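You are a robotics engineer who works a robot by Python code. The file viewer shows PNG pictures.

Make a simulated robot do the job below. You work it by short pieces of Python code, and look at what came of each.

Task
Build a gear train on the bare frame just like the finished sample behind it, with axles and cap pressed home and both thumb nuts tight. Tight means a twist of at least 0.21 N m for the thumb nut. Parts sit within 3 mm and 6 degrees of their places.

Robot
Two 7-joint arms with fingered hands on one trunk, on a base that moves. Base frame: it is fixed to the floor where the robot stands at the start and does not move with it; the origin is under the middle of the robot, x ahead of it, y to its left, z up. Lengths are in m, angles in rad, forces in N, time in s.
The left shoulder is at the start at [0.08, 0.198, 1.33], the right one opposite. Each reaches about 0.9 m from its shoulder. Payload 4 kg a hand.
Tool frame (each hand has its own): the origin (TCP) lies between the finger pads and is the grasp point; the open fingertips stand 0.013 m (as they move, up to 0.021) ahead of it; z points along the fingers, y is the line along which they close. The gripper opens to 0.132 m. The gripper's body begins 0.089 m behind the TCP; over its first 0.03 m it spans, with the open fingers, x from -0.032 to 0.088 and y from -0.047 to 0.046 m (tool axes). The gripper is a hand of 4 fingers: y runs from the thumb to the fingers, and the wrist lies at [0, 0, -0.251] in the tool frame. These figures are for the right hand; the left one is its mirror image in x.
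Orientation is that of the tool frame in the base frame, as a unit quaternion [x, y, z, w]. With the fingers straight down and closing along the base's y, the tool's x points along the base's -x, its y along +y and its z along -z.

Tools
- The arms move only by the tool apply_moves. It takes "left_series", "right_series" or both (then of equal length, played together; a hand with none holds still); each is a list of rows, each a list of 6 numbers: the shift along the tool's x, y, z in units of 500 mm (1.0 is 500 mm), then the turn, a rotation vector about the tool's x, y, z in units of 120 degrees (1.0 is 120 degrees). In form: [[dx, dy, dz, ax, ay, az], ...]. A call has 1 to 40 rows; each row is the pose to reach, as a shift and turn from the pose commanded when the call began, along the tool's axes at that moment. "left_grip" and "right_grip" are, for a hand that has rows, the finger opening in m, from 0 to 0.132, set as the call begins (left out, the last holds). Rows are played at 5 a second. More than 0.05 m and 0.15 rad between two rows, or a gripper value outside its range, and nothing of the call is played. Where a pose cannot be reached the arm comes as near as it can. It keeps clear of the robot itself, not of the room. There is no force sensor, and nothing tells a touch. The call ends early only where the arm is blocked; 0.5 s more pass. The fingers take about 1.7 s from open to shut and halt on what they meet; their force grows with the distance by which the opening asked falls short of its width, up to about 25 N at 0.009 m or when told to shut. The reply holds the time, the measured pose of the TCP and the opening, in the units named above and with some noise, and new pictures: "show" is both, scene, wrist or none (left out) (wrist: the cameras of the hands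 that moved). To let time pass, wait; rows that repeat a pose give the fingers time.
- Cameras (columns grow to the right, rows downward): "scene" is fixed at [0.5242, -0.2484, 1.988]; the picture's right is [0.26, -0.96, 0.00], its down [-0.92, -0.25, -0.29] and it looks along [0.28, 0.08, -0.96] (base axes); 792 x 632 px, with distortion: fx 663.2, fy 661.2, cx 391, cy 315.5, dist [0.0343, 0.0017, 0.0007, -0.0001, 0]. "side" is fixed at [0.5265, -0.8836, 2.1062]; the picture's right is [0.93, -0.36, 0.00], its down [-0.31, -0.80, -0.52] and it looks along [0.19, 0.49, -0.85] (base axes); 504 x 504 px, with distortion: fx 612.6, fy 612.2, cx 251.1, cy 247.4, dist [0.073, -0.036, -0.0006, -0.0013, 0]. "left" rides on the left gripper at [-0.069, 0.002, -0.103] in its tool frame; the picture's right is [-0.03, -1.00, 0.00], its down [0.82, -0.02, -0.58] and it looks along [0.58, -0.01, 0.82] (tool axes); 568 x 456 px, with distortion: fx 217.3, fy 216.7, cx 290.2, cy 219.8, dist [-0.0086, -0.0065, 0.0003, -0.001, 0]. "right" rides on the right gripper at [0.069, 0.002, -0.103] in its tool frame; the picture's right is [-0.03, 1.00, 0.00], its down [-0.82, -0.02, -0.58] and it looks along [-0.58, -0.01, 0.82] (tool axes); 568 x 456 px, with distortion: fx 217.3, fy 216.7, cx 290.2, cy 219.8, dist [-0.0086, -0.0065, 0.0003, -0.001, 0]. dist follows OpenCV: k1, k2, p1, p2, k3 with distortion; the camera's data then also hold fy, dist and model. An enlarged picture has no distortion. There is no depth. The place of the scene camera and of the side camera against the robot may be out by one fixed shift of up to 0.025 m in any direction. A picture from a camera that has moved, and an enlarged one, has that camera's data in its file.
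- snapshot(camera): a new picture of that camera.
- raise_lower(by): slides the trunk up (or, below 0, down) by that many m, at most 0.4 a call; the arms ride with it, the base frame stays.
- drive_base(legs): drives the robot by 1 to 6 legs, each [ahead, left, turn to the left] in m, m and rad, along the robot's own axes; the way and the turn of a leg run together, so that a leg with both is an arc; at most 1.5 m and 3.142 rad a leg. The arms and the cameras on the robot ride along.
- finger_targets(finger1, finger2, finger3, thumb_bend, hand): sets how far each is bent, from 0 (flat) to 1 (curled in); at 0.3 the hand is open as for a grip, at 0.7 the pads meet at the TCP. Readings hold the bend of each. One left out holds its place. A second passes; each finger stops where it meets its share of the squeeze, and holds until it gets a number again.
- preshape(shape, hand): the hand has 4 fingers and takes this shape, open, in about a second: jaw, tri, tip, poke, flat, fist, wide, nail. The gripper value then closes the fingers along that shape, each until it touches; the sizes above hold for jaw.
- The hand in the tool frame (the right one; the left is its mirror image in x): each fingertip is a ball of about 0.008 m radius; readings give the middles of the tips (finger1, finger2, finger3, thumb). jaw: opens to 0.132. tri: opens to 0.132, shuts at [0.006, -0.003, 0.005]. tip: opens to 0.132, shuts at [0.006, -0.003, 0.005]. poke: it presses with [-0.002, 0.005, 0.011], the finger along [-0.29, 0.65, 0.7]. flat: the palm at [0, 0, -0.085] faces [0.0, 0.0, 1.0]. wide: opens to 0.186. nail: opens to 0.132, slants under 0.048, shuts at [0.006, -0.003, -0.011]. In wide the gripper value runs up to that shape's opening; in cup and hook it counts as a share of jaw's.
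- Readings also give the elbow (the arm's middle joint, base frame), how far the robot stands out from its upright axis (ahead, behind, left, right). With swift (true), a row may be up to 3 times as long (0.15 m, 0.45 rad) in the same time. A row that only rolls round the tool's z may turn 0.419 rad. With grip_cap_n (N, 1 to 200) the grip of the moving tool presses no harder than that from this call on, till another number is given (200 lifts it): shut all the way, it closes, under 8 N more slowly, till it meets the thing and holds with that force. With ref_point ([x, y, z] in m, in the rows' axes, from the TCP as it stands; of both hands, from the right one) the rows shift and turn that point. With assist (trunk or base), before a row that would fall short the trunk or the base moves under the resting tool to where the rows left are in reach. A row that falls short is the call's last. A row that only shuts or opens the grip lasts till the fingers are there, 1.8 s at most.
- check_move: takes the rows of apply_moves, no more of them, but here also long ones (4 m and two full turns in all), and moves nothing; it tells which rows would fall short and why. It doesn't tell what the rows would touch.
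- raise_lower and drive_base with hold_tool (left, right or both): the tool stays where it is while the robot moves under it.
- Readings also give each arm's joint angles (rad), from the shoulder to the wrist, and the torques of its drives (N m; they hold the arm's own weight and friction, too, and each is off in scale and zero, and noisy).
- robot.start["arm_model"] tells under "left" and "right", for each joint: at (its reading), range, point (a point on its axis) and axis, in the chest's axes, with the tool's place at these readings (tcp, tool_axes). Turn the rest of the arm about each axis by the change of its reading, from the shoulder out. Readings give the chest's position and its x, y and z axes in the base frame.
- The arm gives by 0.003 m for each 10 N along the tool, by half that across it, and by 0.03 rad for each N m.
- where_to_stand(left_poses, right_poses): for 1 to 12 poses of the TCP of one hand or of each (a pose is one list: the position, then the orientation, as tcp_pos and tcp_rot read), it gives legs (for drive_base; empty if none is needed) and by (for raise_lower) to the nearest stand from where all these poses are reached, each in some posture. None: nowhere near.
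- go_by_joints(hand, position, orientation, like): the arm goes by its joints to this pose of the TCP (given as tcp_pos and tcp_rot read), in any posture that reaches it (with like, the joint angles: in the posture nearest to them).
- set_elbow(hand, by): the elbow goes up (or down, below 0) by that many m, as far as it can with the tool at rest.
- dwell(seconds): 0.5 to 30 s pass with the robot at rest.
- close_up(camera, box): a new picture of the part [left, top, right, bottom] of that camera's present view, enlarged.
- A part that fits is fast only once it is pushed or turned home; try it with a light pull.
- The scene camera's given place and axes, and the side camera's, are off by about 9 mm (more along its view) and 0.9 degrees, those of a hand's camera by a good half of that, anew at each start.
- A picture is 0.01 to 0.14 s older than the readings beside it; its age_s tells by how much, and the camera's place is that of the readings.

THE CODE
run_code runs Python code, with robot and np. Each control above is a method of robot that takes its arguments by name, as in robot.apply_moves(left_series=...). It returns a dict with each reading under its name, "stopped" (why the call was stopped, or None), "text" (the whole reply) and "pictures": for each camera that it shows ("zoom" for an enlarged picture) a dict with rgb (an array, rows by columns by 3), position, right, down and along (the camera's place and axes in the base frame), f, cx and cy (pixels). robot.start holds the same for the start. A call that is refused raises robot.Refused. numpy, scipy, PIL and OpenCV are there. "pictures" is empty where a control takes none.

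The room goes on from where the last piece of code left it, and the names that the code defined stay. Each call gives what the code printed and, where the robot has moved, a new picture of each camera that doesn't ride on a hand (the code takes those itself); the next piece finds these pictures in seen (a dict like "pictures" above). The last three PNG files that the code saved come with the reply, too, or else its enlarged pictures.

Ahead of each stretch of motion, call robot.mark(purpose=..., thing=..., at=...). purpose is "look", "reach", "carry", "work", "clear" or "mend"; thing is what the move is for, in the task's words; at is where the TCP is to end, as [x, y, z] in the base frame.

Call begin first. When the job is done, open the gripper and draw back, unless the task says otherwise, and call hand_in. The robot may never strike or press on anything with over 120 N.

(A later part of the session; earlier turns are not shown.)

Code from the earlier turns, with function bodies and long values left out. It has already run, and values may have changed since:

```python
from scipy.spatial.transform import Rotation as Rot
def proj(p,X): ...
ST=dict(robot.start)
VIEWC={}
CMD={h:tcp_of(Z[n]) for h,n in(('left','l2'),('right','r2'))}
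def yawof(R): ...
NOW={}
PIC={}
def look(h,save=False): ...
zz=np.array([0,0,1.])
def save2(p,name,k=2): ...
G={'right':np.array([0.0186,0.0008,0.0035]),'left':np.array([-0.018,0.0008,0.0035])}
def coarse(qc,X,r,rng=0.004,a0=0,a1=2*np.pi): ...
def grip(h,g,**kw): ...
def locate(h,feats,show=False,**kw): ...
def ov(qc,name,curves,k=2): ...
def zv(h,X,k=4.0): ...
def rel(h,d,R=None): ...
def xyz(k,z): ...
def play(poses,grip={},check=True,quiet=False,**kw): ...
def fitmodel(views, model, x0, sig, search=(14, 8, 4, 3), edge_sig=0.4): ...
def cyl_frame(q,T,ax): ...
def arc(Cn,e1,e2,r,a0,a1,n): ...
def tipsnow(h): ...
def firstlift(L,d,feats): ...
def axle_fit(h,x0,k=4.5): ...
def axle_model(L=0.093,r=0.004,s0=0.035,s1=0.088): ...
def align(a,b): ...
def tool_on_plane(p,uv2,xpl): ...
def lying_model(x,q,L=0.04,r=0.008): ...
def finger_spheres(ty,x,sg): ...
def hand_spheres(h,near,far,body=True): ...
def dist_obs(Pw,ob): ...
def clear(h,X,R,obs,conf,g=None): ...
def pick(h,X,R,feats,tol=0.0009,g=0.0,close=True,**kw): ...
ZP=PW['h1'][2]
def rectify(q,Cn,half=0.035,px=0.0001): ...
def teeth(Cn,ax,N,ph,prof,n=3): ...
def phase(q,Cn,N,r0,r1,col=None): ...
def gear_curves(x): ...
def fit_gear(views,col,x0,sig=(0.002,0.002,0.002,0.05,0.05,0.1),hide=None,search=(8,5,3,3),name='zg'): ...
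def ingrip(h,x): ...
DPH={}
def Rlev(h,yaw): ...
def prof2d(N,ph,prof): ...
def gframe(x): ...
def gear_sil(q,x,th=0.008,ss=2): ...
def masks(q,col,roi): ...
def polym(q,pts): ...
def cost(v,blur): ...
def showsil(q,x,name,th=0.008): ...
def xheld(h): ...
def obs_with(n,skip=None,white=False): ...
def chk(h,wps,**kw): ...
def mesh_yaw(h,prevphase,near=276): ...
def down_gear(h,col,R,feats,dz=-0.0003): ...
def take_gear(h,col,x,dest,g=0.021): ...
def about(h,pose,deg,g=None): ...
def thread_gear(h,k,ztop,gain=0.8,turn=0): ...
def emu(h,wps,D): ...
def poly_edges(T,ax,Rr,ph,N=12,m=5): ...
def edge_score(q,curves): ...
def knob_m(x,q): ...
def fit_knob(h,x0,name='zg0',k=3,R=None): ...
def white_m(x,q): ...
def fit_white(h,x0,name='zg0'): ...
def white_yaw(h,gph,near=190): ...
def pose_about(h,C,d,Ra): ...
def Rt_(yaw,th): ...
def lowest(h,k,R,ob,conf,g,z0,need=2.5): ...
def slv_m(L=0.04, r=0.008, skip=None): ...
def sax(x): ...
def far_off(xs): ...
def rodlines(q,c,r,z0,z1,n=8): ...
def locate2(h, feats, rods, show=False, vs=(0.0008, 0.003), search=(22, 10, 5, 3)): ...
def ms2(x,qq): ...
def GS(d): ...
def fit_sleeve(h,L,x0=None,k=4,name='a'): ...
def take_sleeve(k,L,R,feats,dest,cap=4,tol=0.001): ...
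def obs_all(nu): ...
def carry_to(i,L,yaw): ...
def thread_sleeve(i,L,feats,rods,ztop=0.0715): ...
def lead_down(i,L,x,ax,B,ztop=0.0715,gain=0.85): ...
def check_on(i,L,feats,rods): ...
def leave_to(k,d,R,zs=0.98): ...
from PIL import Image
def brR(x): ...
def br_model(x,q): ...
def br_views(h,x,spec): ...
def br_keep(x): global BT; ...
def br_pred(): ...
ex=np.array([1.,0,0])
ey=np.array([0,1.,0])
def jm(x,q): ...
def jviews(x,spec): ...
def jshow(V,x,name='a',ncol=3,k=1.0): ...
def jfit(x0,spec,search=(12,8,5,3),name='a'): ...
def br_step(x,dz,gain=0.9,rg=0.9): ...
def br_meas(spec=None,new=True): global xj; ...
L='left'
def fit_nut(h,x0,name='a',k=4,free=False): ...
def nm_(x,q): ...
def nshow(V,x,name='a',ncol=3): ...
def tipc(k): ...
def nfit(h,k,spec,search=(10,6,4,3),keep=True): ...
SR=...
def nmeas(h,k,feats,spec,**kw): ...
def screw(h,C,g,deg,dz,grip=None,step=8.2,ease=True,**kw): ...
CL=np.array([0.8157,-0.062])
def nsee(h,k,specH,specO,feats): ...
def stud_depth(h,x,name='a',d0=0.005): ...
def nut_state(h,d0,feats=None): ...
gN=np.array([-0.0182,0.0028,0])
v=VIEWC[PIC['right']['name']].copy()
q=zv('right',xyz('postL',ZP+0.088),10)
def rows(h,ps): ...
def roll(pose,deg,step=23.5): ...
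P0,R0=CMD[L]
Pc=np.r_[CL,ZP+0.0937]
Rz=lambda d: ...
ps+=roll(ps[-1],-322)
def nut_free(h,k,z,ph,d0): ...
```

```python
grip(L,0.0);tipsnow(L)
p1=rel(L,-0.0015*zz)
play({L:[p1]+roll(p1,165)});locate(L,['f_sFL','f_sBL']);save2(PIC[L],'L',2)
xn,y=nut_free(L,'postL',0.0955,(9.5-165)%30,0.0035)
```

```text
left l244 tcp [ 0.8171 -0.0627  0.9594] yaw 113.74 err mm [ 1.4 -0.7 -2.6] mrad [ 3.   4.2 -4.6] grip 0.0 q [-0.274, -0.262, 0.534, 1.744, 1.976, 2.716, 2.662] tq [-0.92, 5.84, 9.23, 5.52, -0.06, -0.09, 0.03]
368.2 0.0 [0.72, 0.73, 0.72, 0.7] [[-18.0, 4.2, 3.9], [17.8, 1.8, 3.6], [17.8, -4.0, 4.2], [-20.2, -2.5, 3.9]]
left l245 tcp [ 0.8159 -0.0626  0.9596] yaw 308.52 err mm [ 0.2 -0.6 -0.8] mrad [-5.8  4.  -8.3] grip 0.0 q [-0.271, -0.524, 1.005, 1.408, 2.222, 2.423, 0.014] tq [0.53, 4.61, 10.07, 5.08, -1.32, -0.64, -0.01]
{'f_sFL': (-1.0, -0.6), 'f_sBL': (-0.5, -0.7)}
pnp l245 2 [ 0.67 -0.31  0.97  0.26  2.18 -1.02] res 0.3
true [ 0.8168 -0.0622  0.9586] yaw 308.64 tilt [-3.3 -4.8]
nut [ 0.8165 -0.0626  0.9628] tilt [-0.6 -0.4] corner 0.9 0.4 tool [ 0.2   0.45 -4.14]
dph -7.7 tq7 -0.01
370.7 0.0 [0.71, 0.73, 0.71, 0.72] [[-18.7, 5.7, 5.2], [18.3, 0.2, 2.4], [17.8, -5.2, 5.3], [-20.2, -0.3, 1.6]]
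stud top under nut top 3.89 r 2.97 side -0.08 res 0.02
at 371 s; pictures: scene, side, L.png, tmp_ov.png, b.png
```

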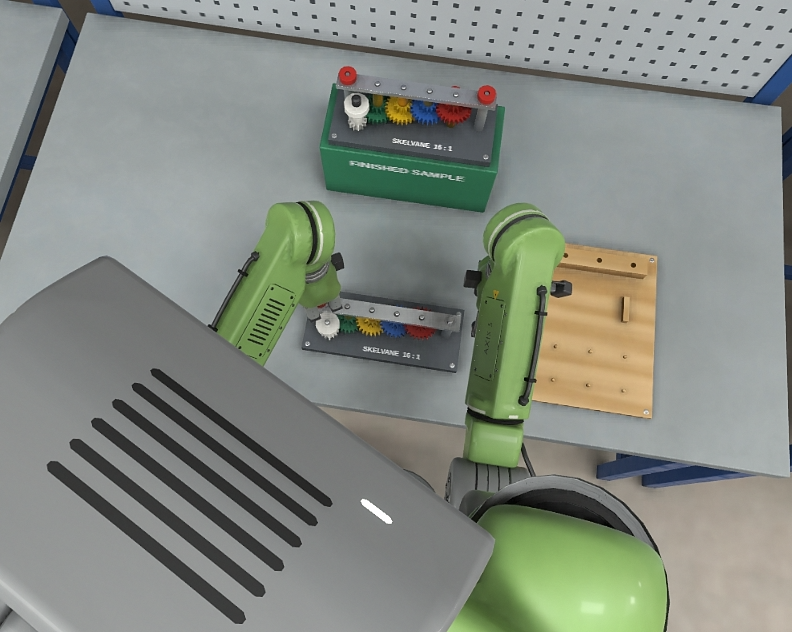

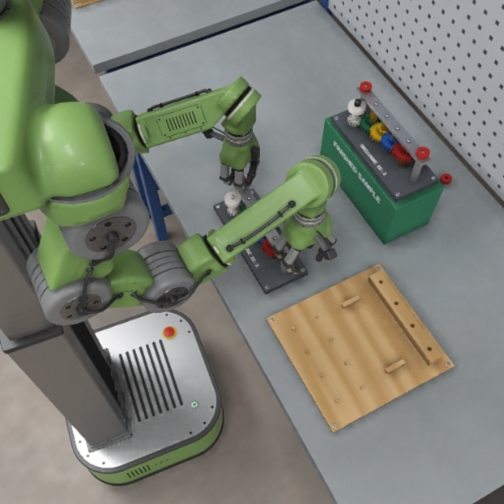

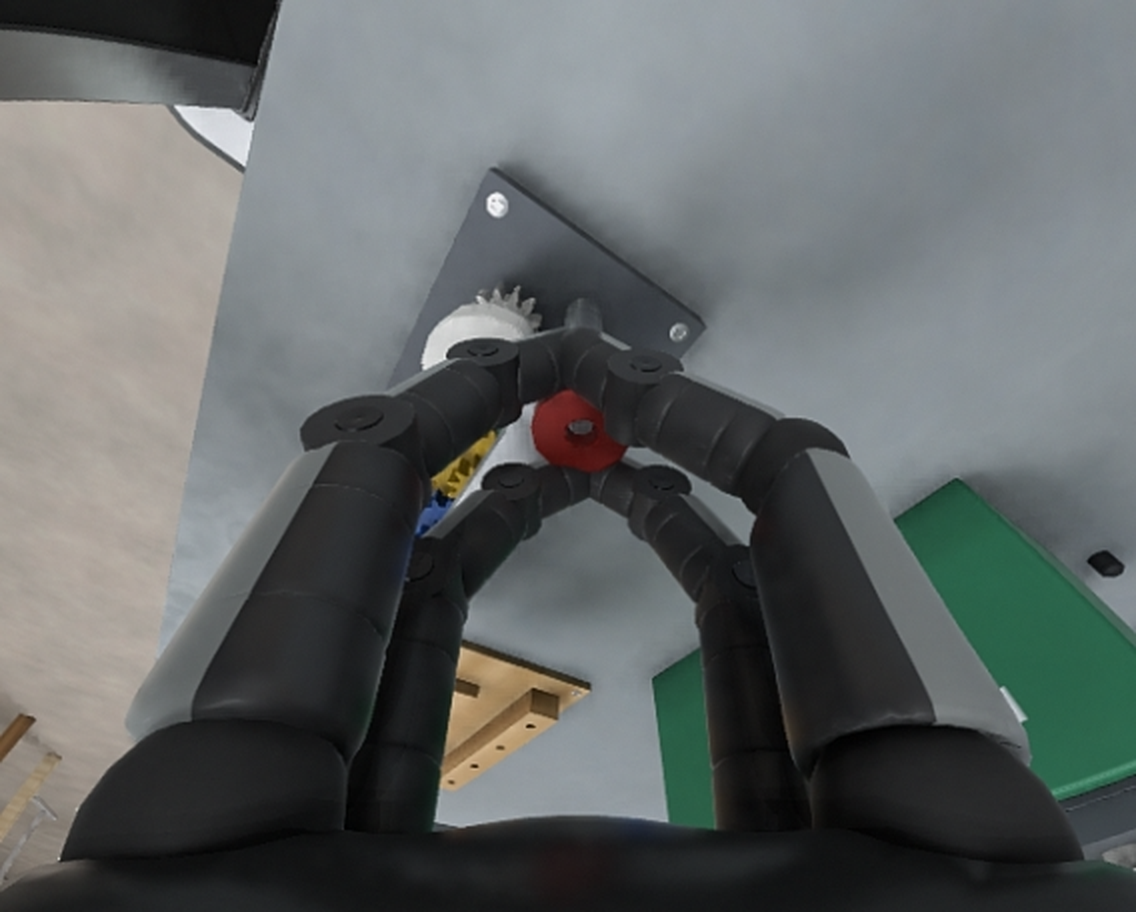

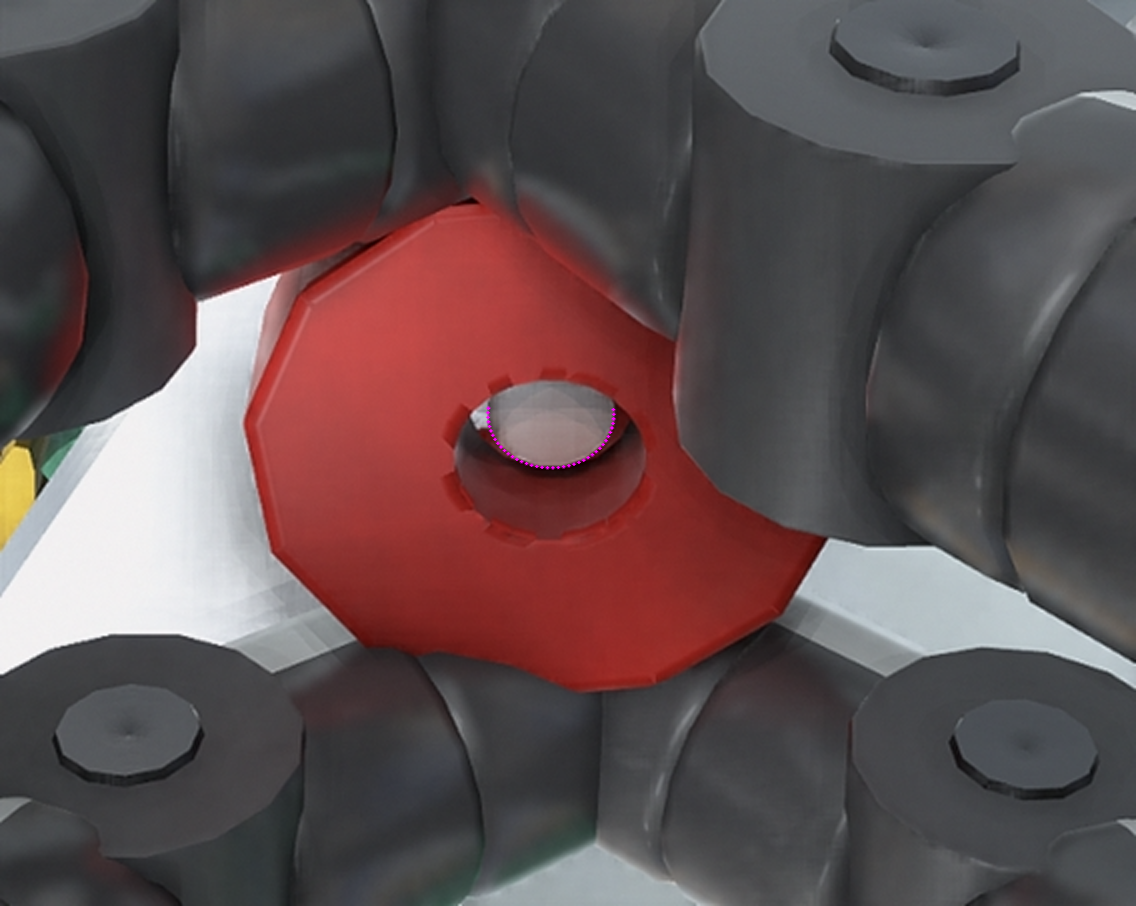

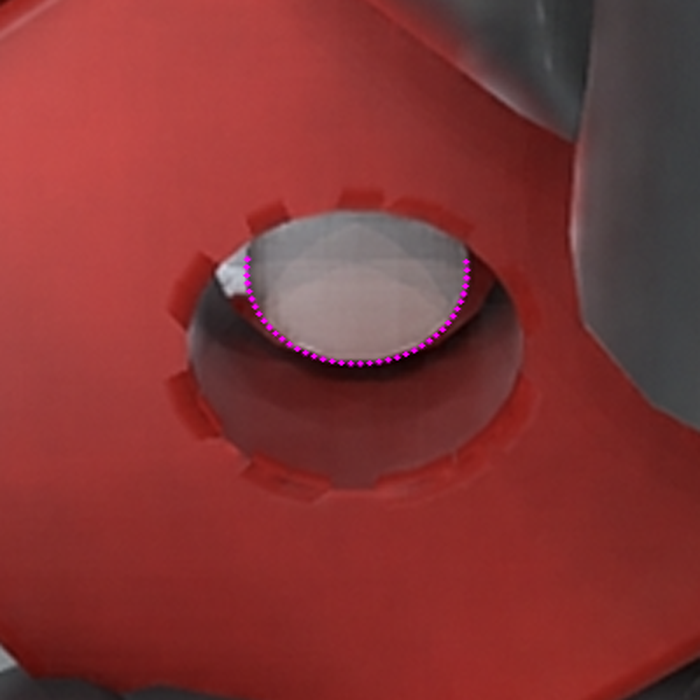

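```python
print(ST["left joints allow a turn about the tool's z of"])
p1=rel(L,0.0025*zz)
play({L:[p1]+roll(p1,172)},{L:0.0},grip_cap_n=8);locate(L,['f_sFL','f_sBL']);save2(PIC[L],'L',2)
def bore_depth(h,k,z,d0,name='b'):
    T=xyz(k,ZP+z);q=zv(h,T,6);T=coarse(q,T,0.0043,0.002);e1,e2,dist=cyl_frame(q,T,zz)
    m=lambda y,q:[arc(T+y[2]*e1+y[3]*e2-y[0]*zz,e1,e2,0.00299,np.pi-1.6,np.pi+1.6,40),arc(T+y[2]*e1+y[3]*e2,e1,e2,y[1],0,2*np.pi,60)]
    y,e=fitmodel([q],m,np.array([d0,0.0043,0,0]),np.array([0.002,0.0001,0.0005,0.0005]),search=(8,4,3,2));print('stud top under bore rim %.2f r %.2f res %.2f'%(y[0]*1000,y[1]*1000,e))
    ov(q,'tmp_ov',m(y,q),k=2);u=(proj(q,T)[0]*2).astype(int);Image.open('tmp_ov.png').crop((u[0]-200,u[1]-200,u[0]+200,u[1]+200)).resize((700,700),Image.LANCZOS).save(name+'.png');return y
y=bore_depth(L,'postL',0.0955,0.0037);tipsnow(L);print(ST["left joints allow a turn about the tool's z of"])
```

```text
[3.142, -3.316]
left l246 tcp [ 0.8166 -0.0614  0.9614] yaw 136.97 err mm [ 0.9  0.6 -1.6] mrad [ 2.2  1.7 -0.5] grip 0.0 q [-0.274, -0.763, 1.463, 1.014, 2.407, 2.128, -2.786] tq [-1.45, 6.3, 14.62, 7.7, 0.11, 0.03, 0.06]
{'f_sBL': (0.3, -0.1)}
pnp l246 1 [ 0.11  0.16  0.09 -0.52  0.35  0.02] res 0.0
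true [ 0.8163 -0.0614  0.9615] yaw 136.98 tilt [-2.3  2.4]
stud top under bore rim 3.43 r 4.34 res 0.22
373.9 0.0 [0.71, 0.73, 0.7, 0.7] [[-18.7, 5.7, 5.2], [18.4, -0.4, 4.5], [17.6, -7.8, 6.0], [-19.9, -0.5, 3.8]]
[0.175, -6.283]
at 374 s; pictures: scene, side, L.png, tmp_ov.png, b.png
```

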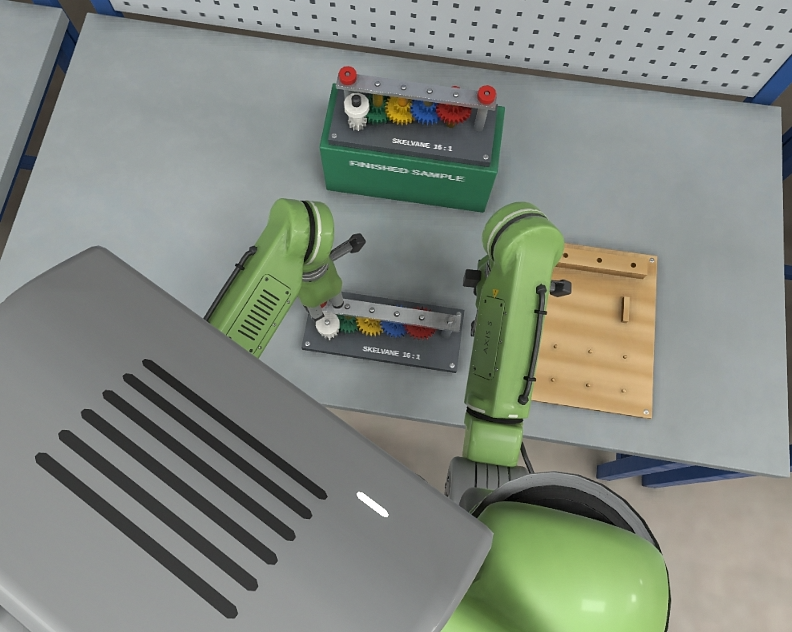

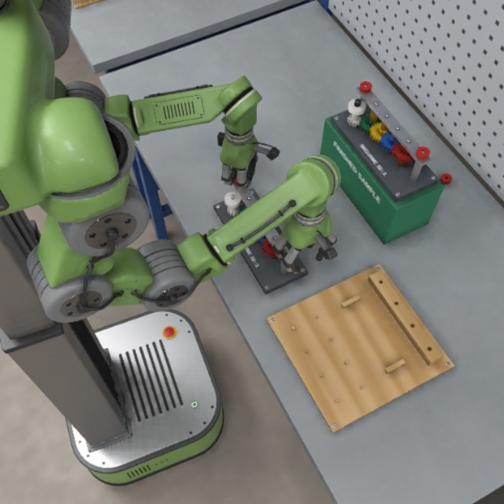

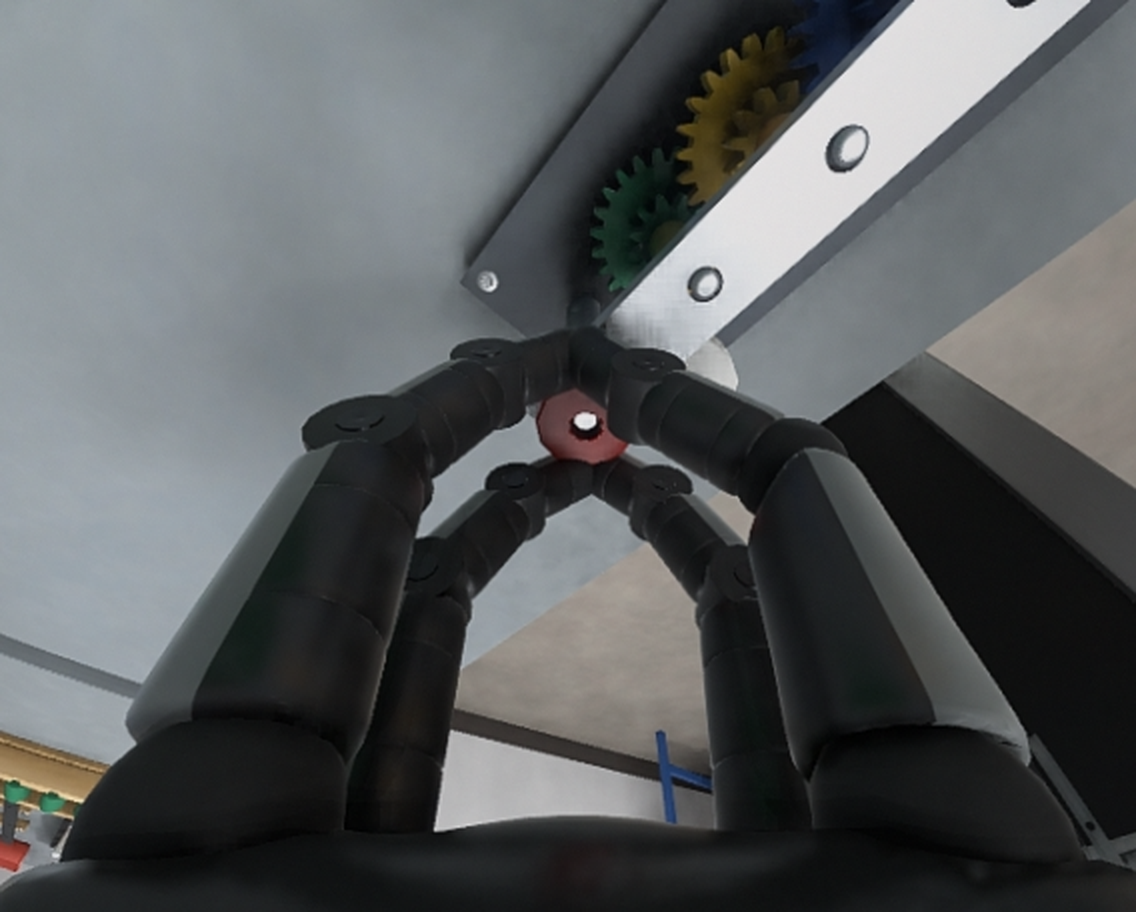

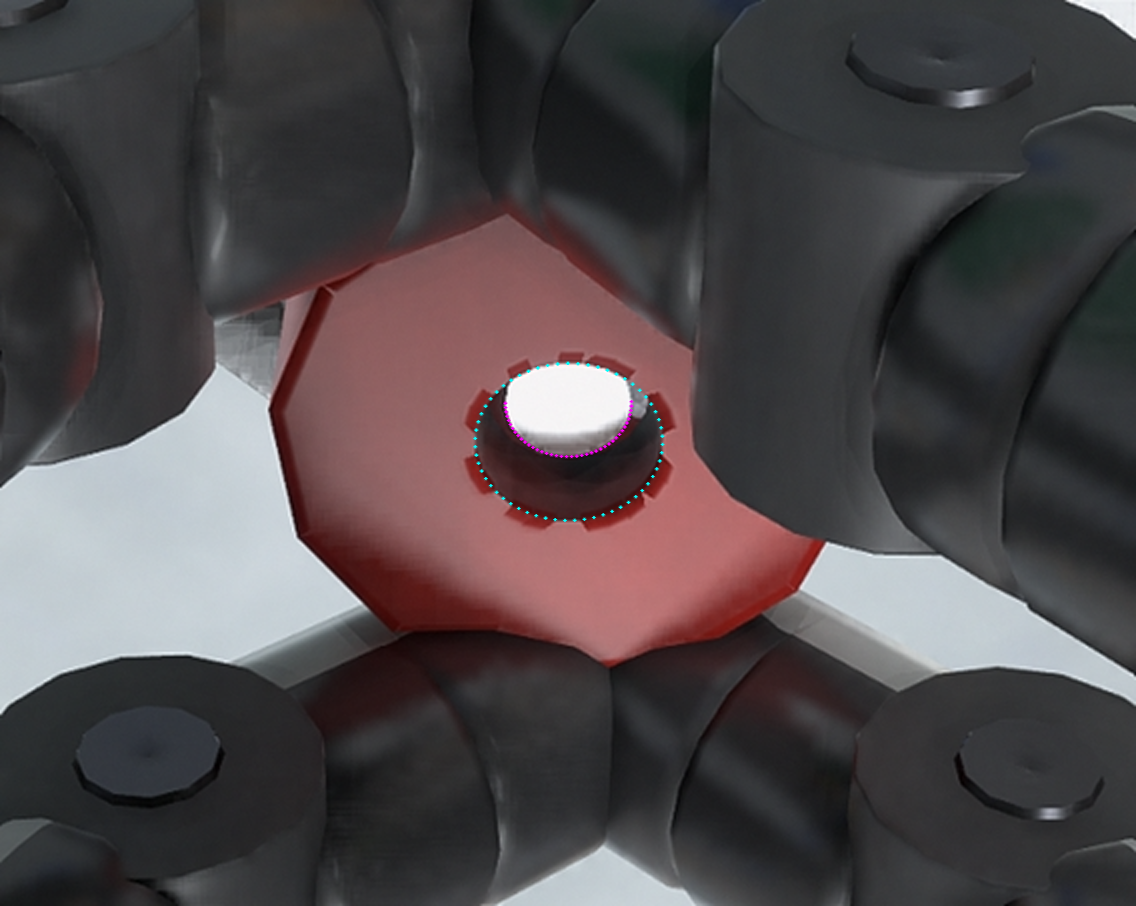

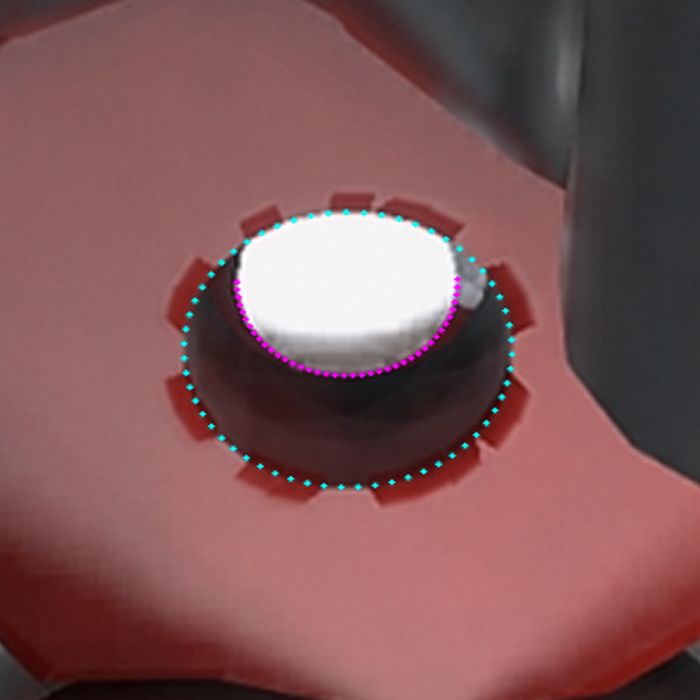

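```python
grip(L,0.028,grip_cap_n=200)
p1=(np.r_[CL,0.9620],CMD[L][1]);play({L:[p1]+roll(p1,-338)});locate(L,['f_sFL','f_sBL'])
xn,y=nut_free(L,'postL',0.095,0,0.003);y=bore_depth(L,'postL',0.095,0.0034)
look('right');locate('right',['f_sBL','f_sBR','f_sFL','b_sFL','b_sBL'])
G[L]=NOW[L][1].T@(xn[:3]-NOW[L][0]);DPH[L]=np.degrees(xn[5])-yawof(NOW[L][1])
SL3=[('left',None,4,[('N',),('B',)]),('left','t1',4,tipc('t1')+[('e',1,-0.08,-0.04),('e',-1,-0.08,-0.04)]),('left','f_sBL',4,[('c','f_sBL',0.0044)])]
x=nfit(L,'postL',SL3+SR,keep=False)
q=zv('right',xyz('postL',ZP+0.085),10);ov(q,'c',[arc(xyz('postL',ZP+z),ex,ey,r,0,2*np.pi,40) for z,r in((0.078,0.008),)])
```

```text
left l247 tcp [ 0.8162 -0.0627  0.964 ] yaw 136.95 err mm [ 0.5 -0.7  1.1] mrad [ 2.3  2.7 -0.9] grip 0.028 q [-0.274, -0.759, 1.464, 1.012, 2.405, 2.131, -2.789] tq [-0.5, 4.37, 10.71, 5.01, 0.09, -0.07, 0.06]
left l248 tcp [ 0.8173 -0.0619  0.9632] yaw 115.21 err mm [1.6 0.1 1.2] mrad [ 2.2 -1.5  3.6] grip 0.028 q [-0.274, -0.229, 0.466, 1.785, 1.969, 2.726, 2.679] tq [-0.54, 5.28, 8.56, 4.48, 0.1, -0.08, 0.03]
{'f_sBL': (1.5, -0.3)}
pnp l248 1 [ 0.74  0.49  0.29 -1.61  2.2   0.26] res 0.1
true [ 0.8161 -0.0617  0.9633] yaw 115.27 tilt [-1.   2.8]
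nut [ 0.8163 -0.0621  0.9631] tilt [ 0.4 -1. ] corner 9.8 0.21 tool [-0.48 -0.07  0.2 ]
dph 14.5 tq7 0.03
379.9 0.028 [0.61, 0.61, 0.61, 0.62] [[-17.8, 22.0, 5.1], [17.5, 22.5, 5.3], [18.1, -22.1, 4.6], [-18.8, -21.6, 5.0]]
stud top under nut top 3.11 r 3.01 side 0.01 res 0.24
stud top under bore rim 3.36 r 4.37 res 0.23
{'f_sBR': (-0.2, -1.4), 'b_sBL': (-0.8, -1.6)}
pnp r249 2 [-0.14  0.63  0.05 -2.01 -0.21 -2.37] res 0.1
true [ 0.8557 -0.3297  1.012 ] yaw 279.06 tilt [1.6 0.1]
bottom-stud top [ -0.26   0.76 -10.63] top over plate 94.29 tilt [ 0.6 -1. ] corner 10.0 res 0.23 v [-0.3  0.9  1.3 -0.1 -0.1 -1.   0.2  1.1  0.7  1.5  4.   1.8]
at 380 s; pictures: scene, side, b.png, a.png, c.png
```

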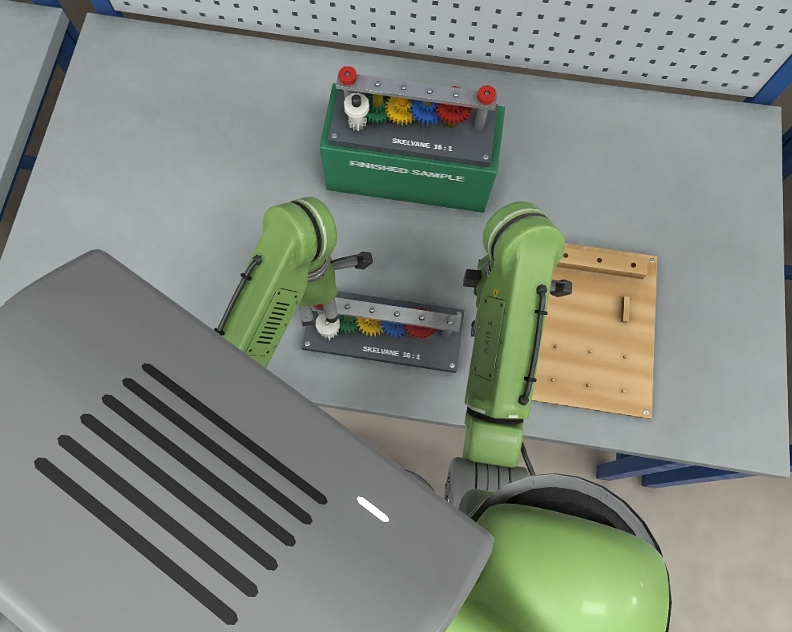

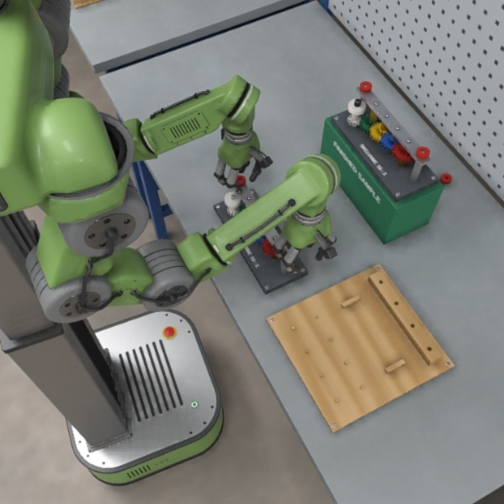

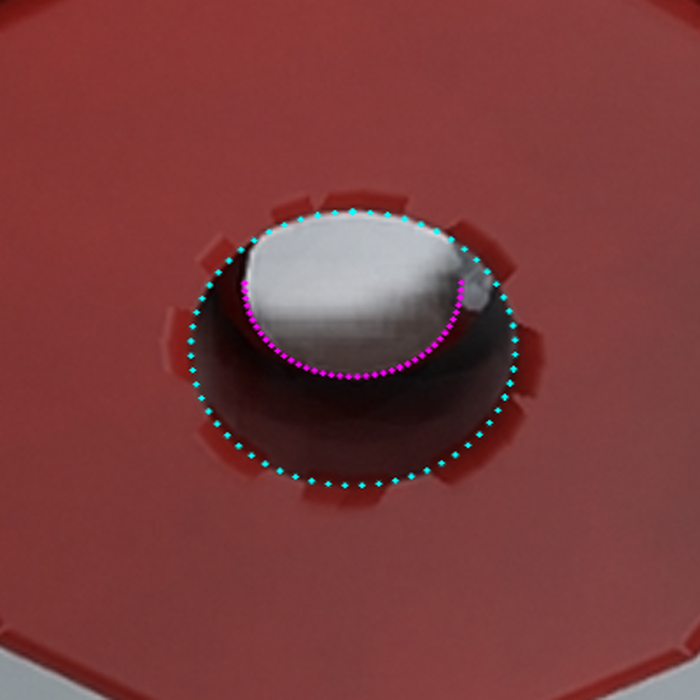

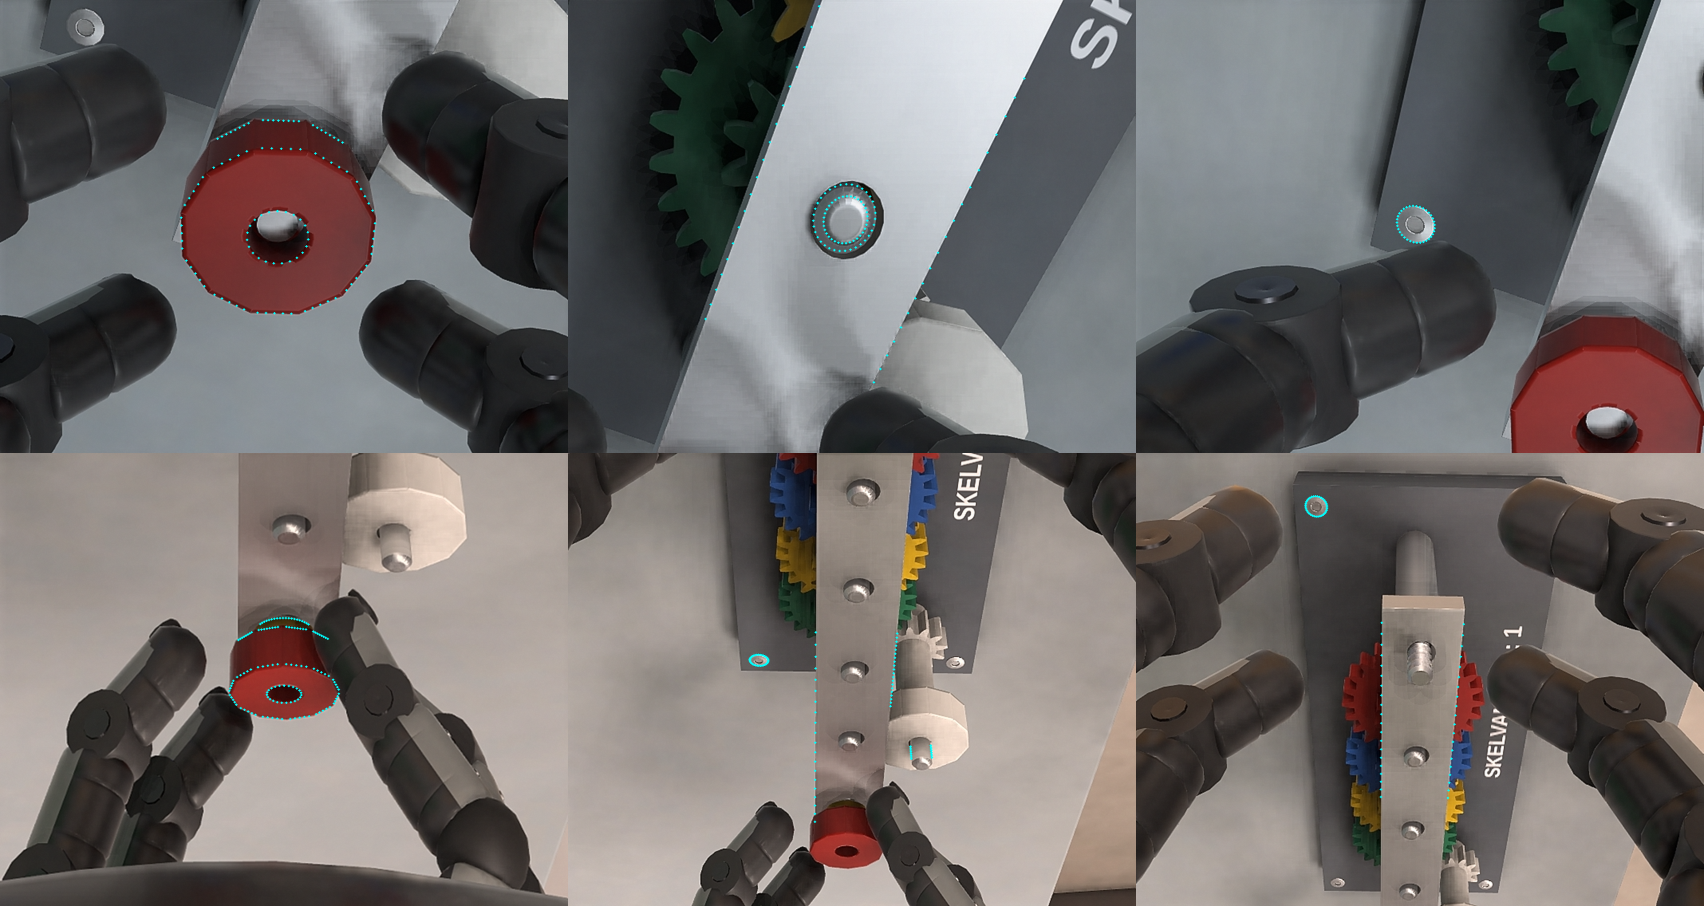

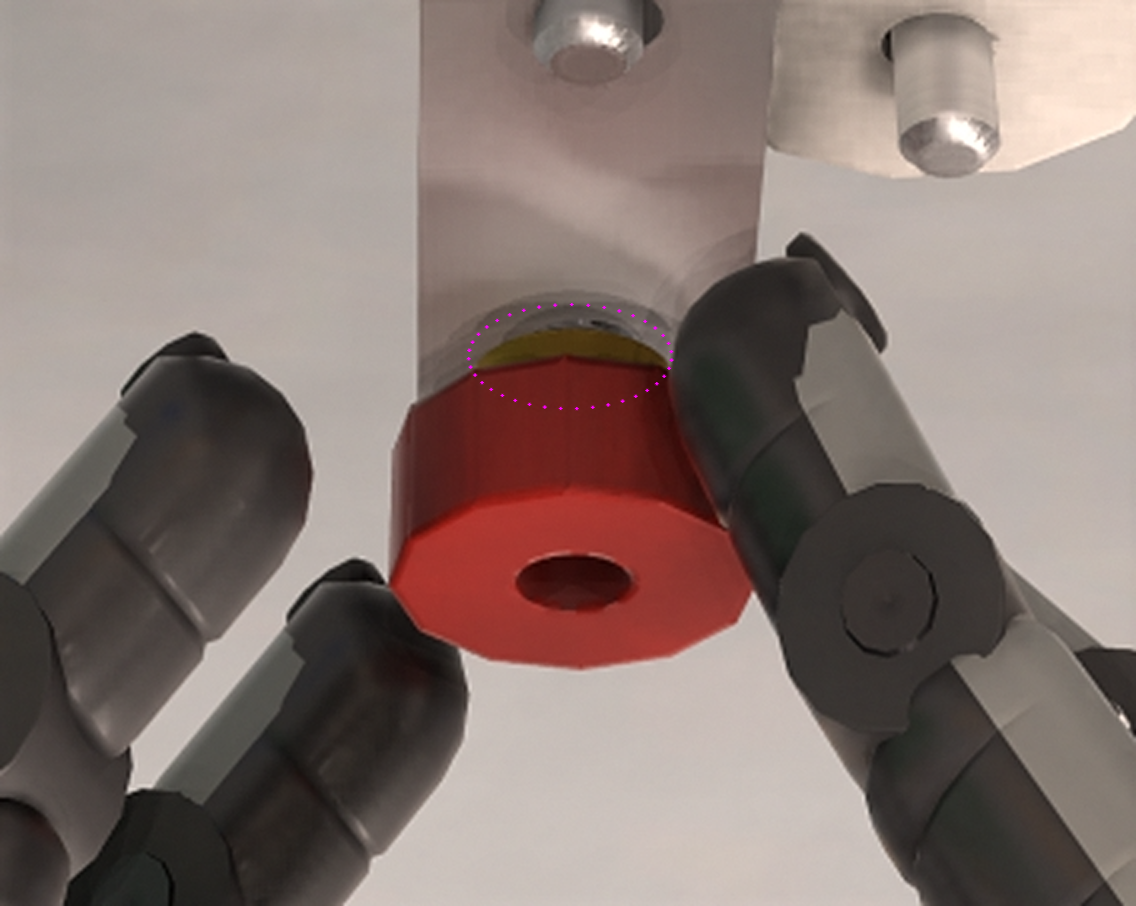

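```python
grip(L,0.0,grip_cap_n=5);tipsnow(L)
p1=rel(L,-0.0005*zz)
play({L:[p1]+roll(p1,338)});locate(L,['f_sFL','f_sBL']);tipsnow(L)
y=bore_depth(L,'postL',0.0935,0.0024)
```

```text
left l250 tcp [ 0.815  -0.0621  0.9631] yaw 114.97 err mm [-0.7 -0.1  1.1] mrad [ 1.9  0.8 -0.6] grip 0.0001 q [-0.276, -0.227, 0.464, 1.782, 1.97, 2.723, 2.677] tq [-0.84, 6.05, 8.17, 5.19, -0.16, -0.21, 0.08]
381.4 0.0001 [0.69, 0.7, 0.7, 0.7] [[-17.8, 9.5, 5.0], [17.6, 7.2, 5.4], [17.9, -6.4, 6.3], [-18.9, -8.0, 4.3]]
left l251 tcp [ 0.8157 -0.0628  0.9612] yaw 136.46 err mm [ 0.  -0.8 -0.3] mrad [-1.2  2.8 -9.3] grip 0.0001 q [-0.271, -0.749, 1.447, 1.019, 2.41, 2.129, -2.8] tq [-0.03, 5.39, 12.09, 5.67, -0.8, -0.47, 0.01]
{'f_sBL': (-0.8, -0.5)}
pnp l251 1 [-0.52 -0.11 -0.15  0.44 -1.46 -0.42] res 0.1
true [ 0.8164 -0.0624  0.9612] yaw 136.44 tilt [-1.5 -0.4]
385.4 0.0001 [0.71, 0.71, 0.7, 0.7] [[-17.9, 5.0, 3.6], [17.9, 4.5, 4.3], [17.5, -7.3, 5.2], [-19.3, -3.4, 4.2]]
stud top under bore rim 2.26 r 4.38 res 0.24
at 385 s; pictures: scene, side, tmp_ov.png, b.png
```

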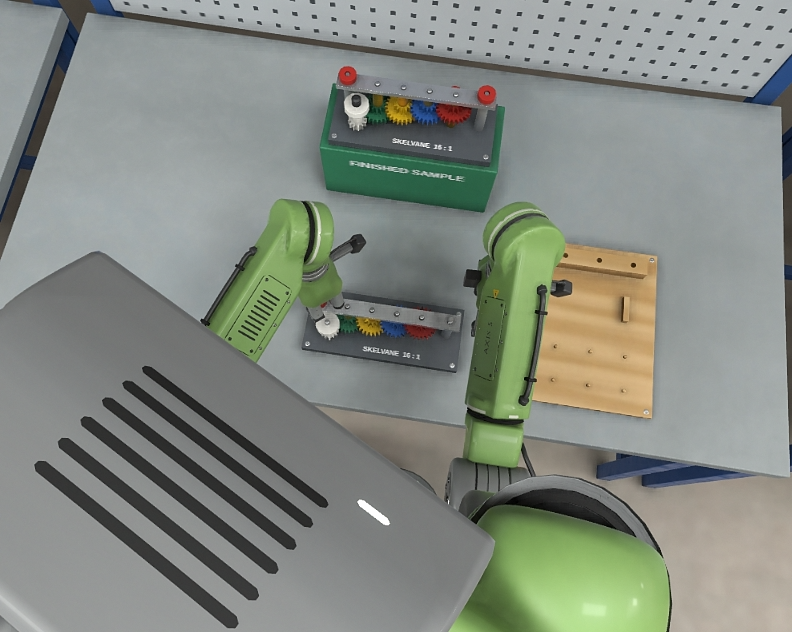

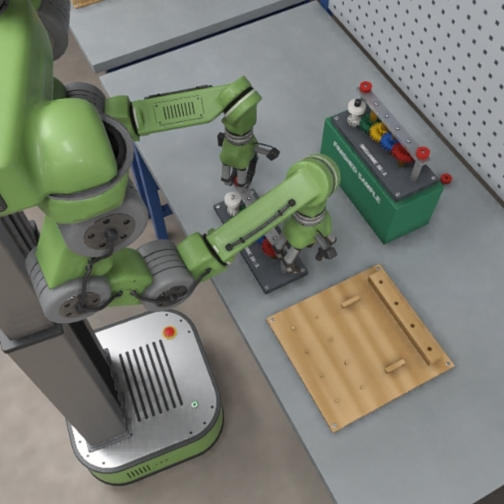

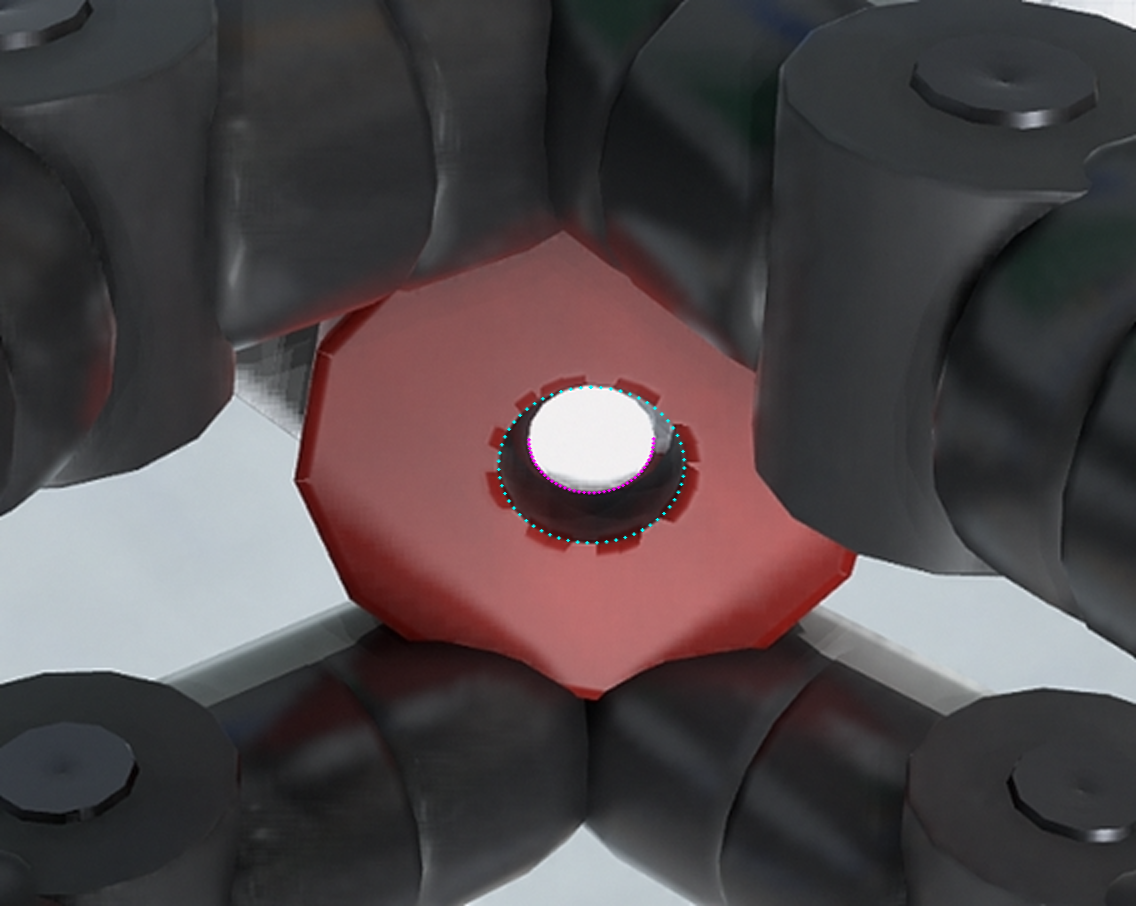

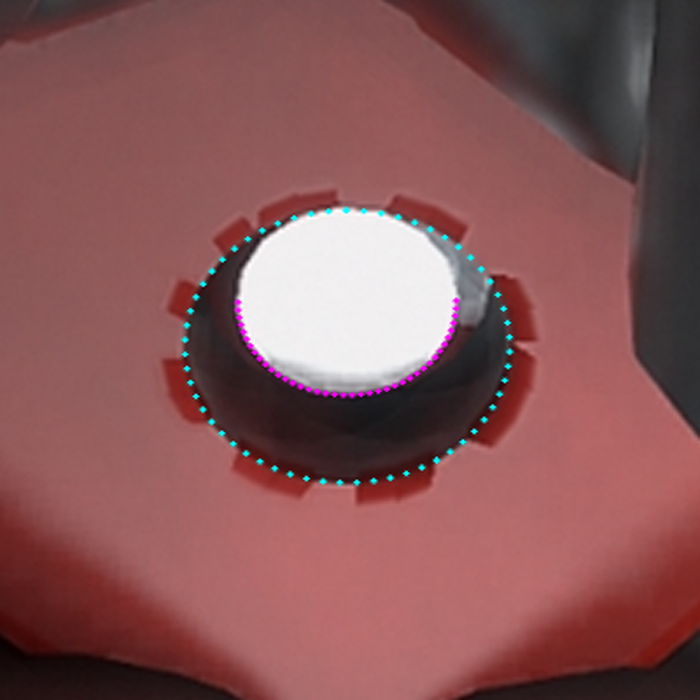

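```python
grip(L,0.026,grip_cap_n=200)
p1=(np.r_[CL,0.9622],CMD[L][1]);play({L:[p1]+roll(p1,-338)});locate(L,['f_sFL','f_sBL'])
xn,y=nut_free(L,'postL',0.0935,0,0.002)
def tqs(h,n=6):
    T=[robot.snapshot(camera='side').get(h+'_joint torques') for i in range(n)];return None if T[0] is None else (np.mean(T,0).round(3),np.std(T,0).round(3))
print(tqs(L))
look('right');locate('right',['f_sBL','f_sBR','f_sFL','b_sFL','b_sBL'])
G[L]=NOW[L][1].T@(xn[:3]-NOW[L][0]);DPH[L]=np.degrees(xn[5])-yawof(NOW[L][1]);x=nfit(L,'postL',SL3+SR,keep=False)
q=zv('right',xyz('postL',ZP+0.085),10);ov(q,'c',[arc(xyz('postL',ZP+z),ex,ey,r,0,2*np.pi,40) for z,r in((0.078,0.008),)])
```

```text
left l252 tcp [ 0.8172 -0.0624  0.9633] yaw 136.72 err mm [ 1.5 -0.4  1.8] mrad [ 1.1  1.2 -4.9] grip 0.0268 q [-0.271, -0.749, 1.447, 1.023, 2.407, 2.131, -2.794] tq [-0.72, 4.33, 10.44, 5.05, 0.06, -0.01, 0.03]
left l253 tcp [ 0.8163 -0.0615  0.9636] yaw 115.19 err mm [0.6 0.5 1.4] mrad [2.9 1.9 3.3] grip 0.0268 q [-0.272, -0.216, 0.449, 1.791, 1.96, 2.735, 2.665] tq [-0.6, 5.02, 8.49, 4.83, 0.14, -0.09, -0.01]
{'f_sBL': (0.1, 0.5)}
pnp l253 1 [ 0.13 -0.22 -0.03  0.65  0.36  0.24] res 0.0
true [ 0.8163 -0.0618  0.9635] yaw 115.19 tilt [-2.   2.1]
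nut [ 0.8161 -0.0625  0.9629] tilt [ 0.4 -0.7] corner 21.4 0.25 tool [-0.59 -0.47  0.55]
dph -3.8 tq7 -0.01
390.4 0.0268 [0.62, 0.62, 0.62, 0.62] [[-18.5, 20.4, 5.4], [18.7, 21.1, 5.0], [18.5, -21.5, 5.1], [-17.1, -20.8, 5.3]]
stud top under nut top 1.98 r 3.02 side -0.01 res 0.03
None
{'f_sBR': (-0.2, -1.4), 'f_sFL': (-0.3, -0.5), 'b_sBL': (-0.8, -1.6)}
pnp r254 3 [ 0.22  1.22  0.81  0.87 -1.94 -2.37] res 0.4
true [ 0.8555 -0.3291  1.0116] yaw 279.00 tilt [ 3.4 -2.6]
bottom-stud top [ -0.33   0.67 -11.65] top over plate 93.27 tilt [ 0.5 -0.4] corner 20.7 res 0.24 v [-0.3  1.   1.1  0.2 -0.2 -1.2 -0.7  0.2  1.4  4.   1.8  3.7]
at 390 s; pictures: scene, side, b.png, a.png, c.png
```

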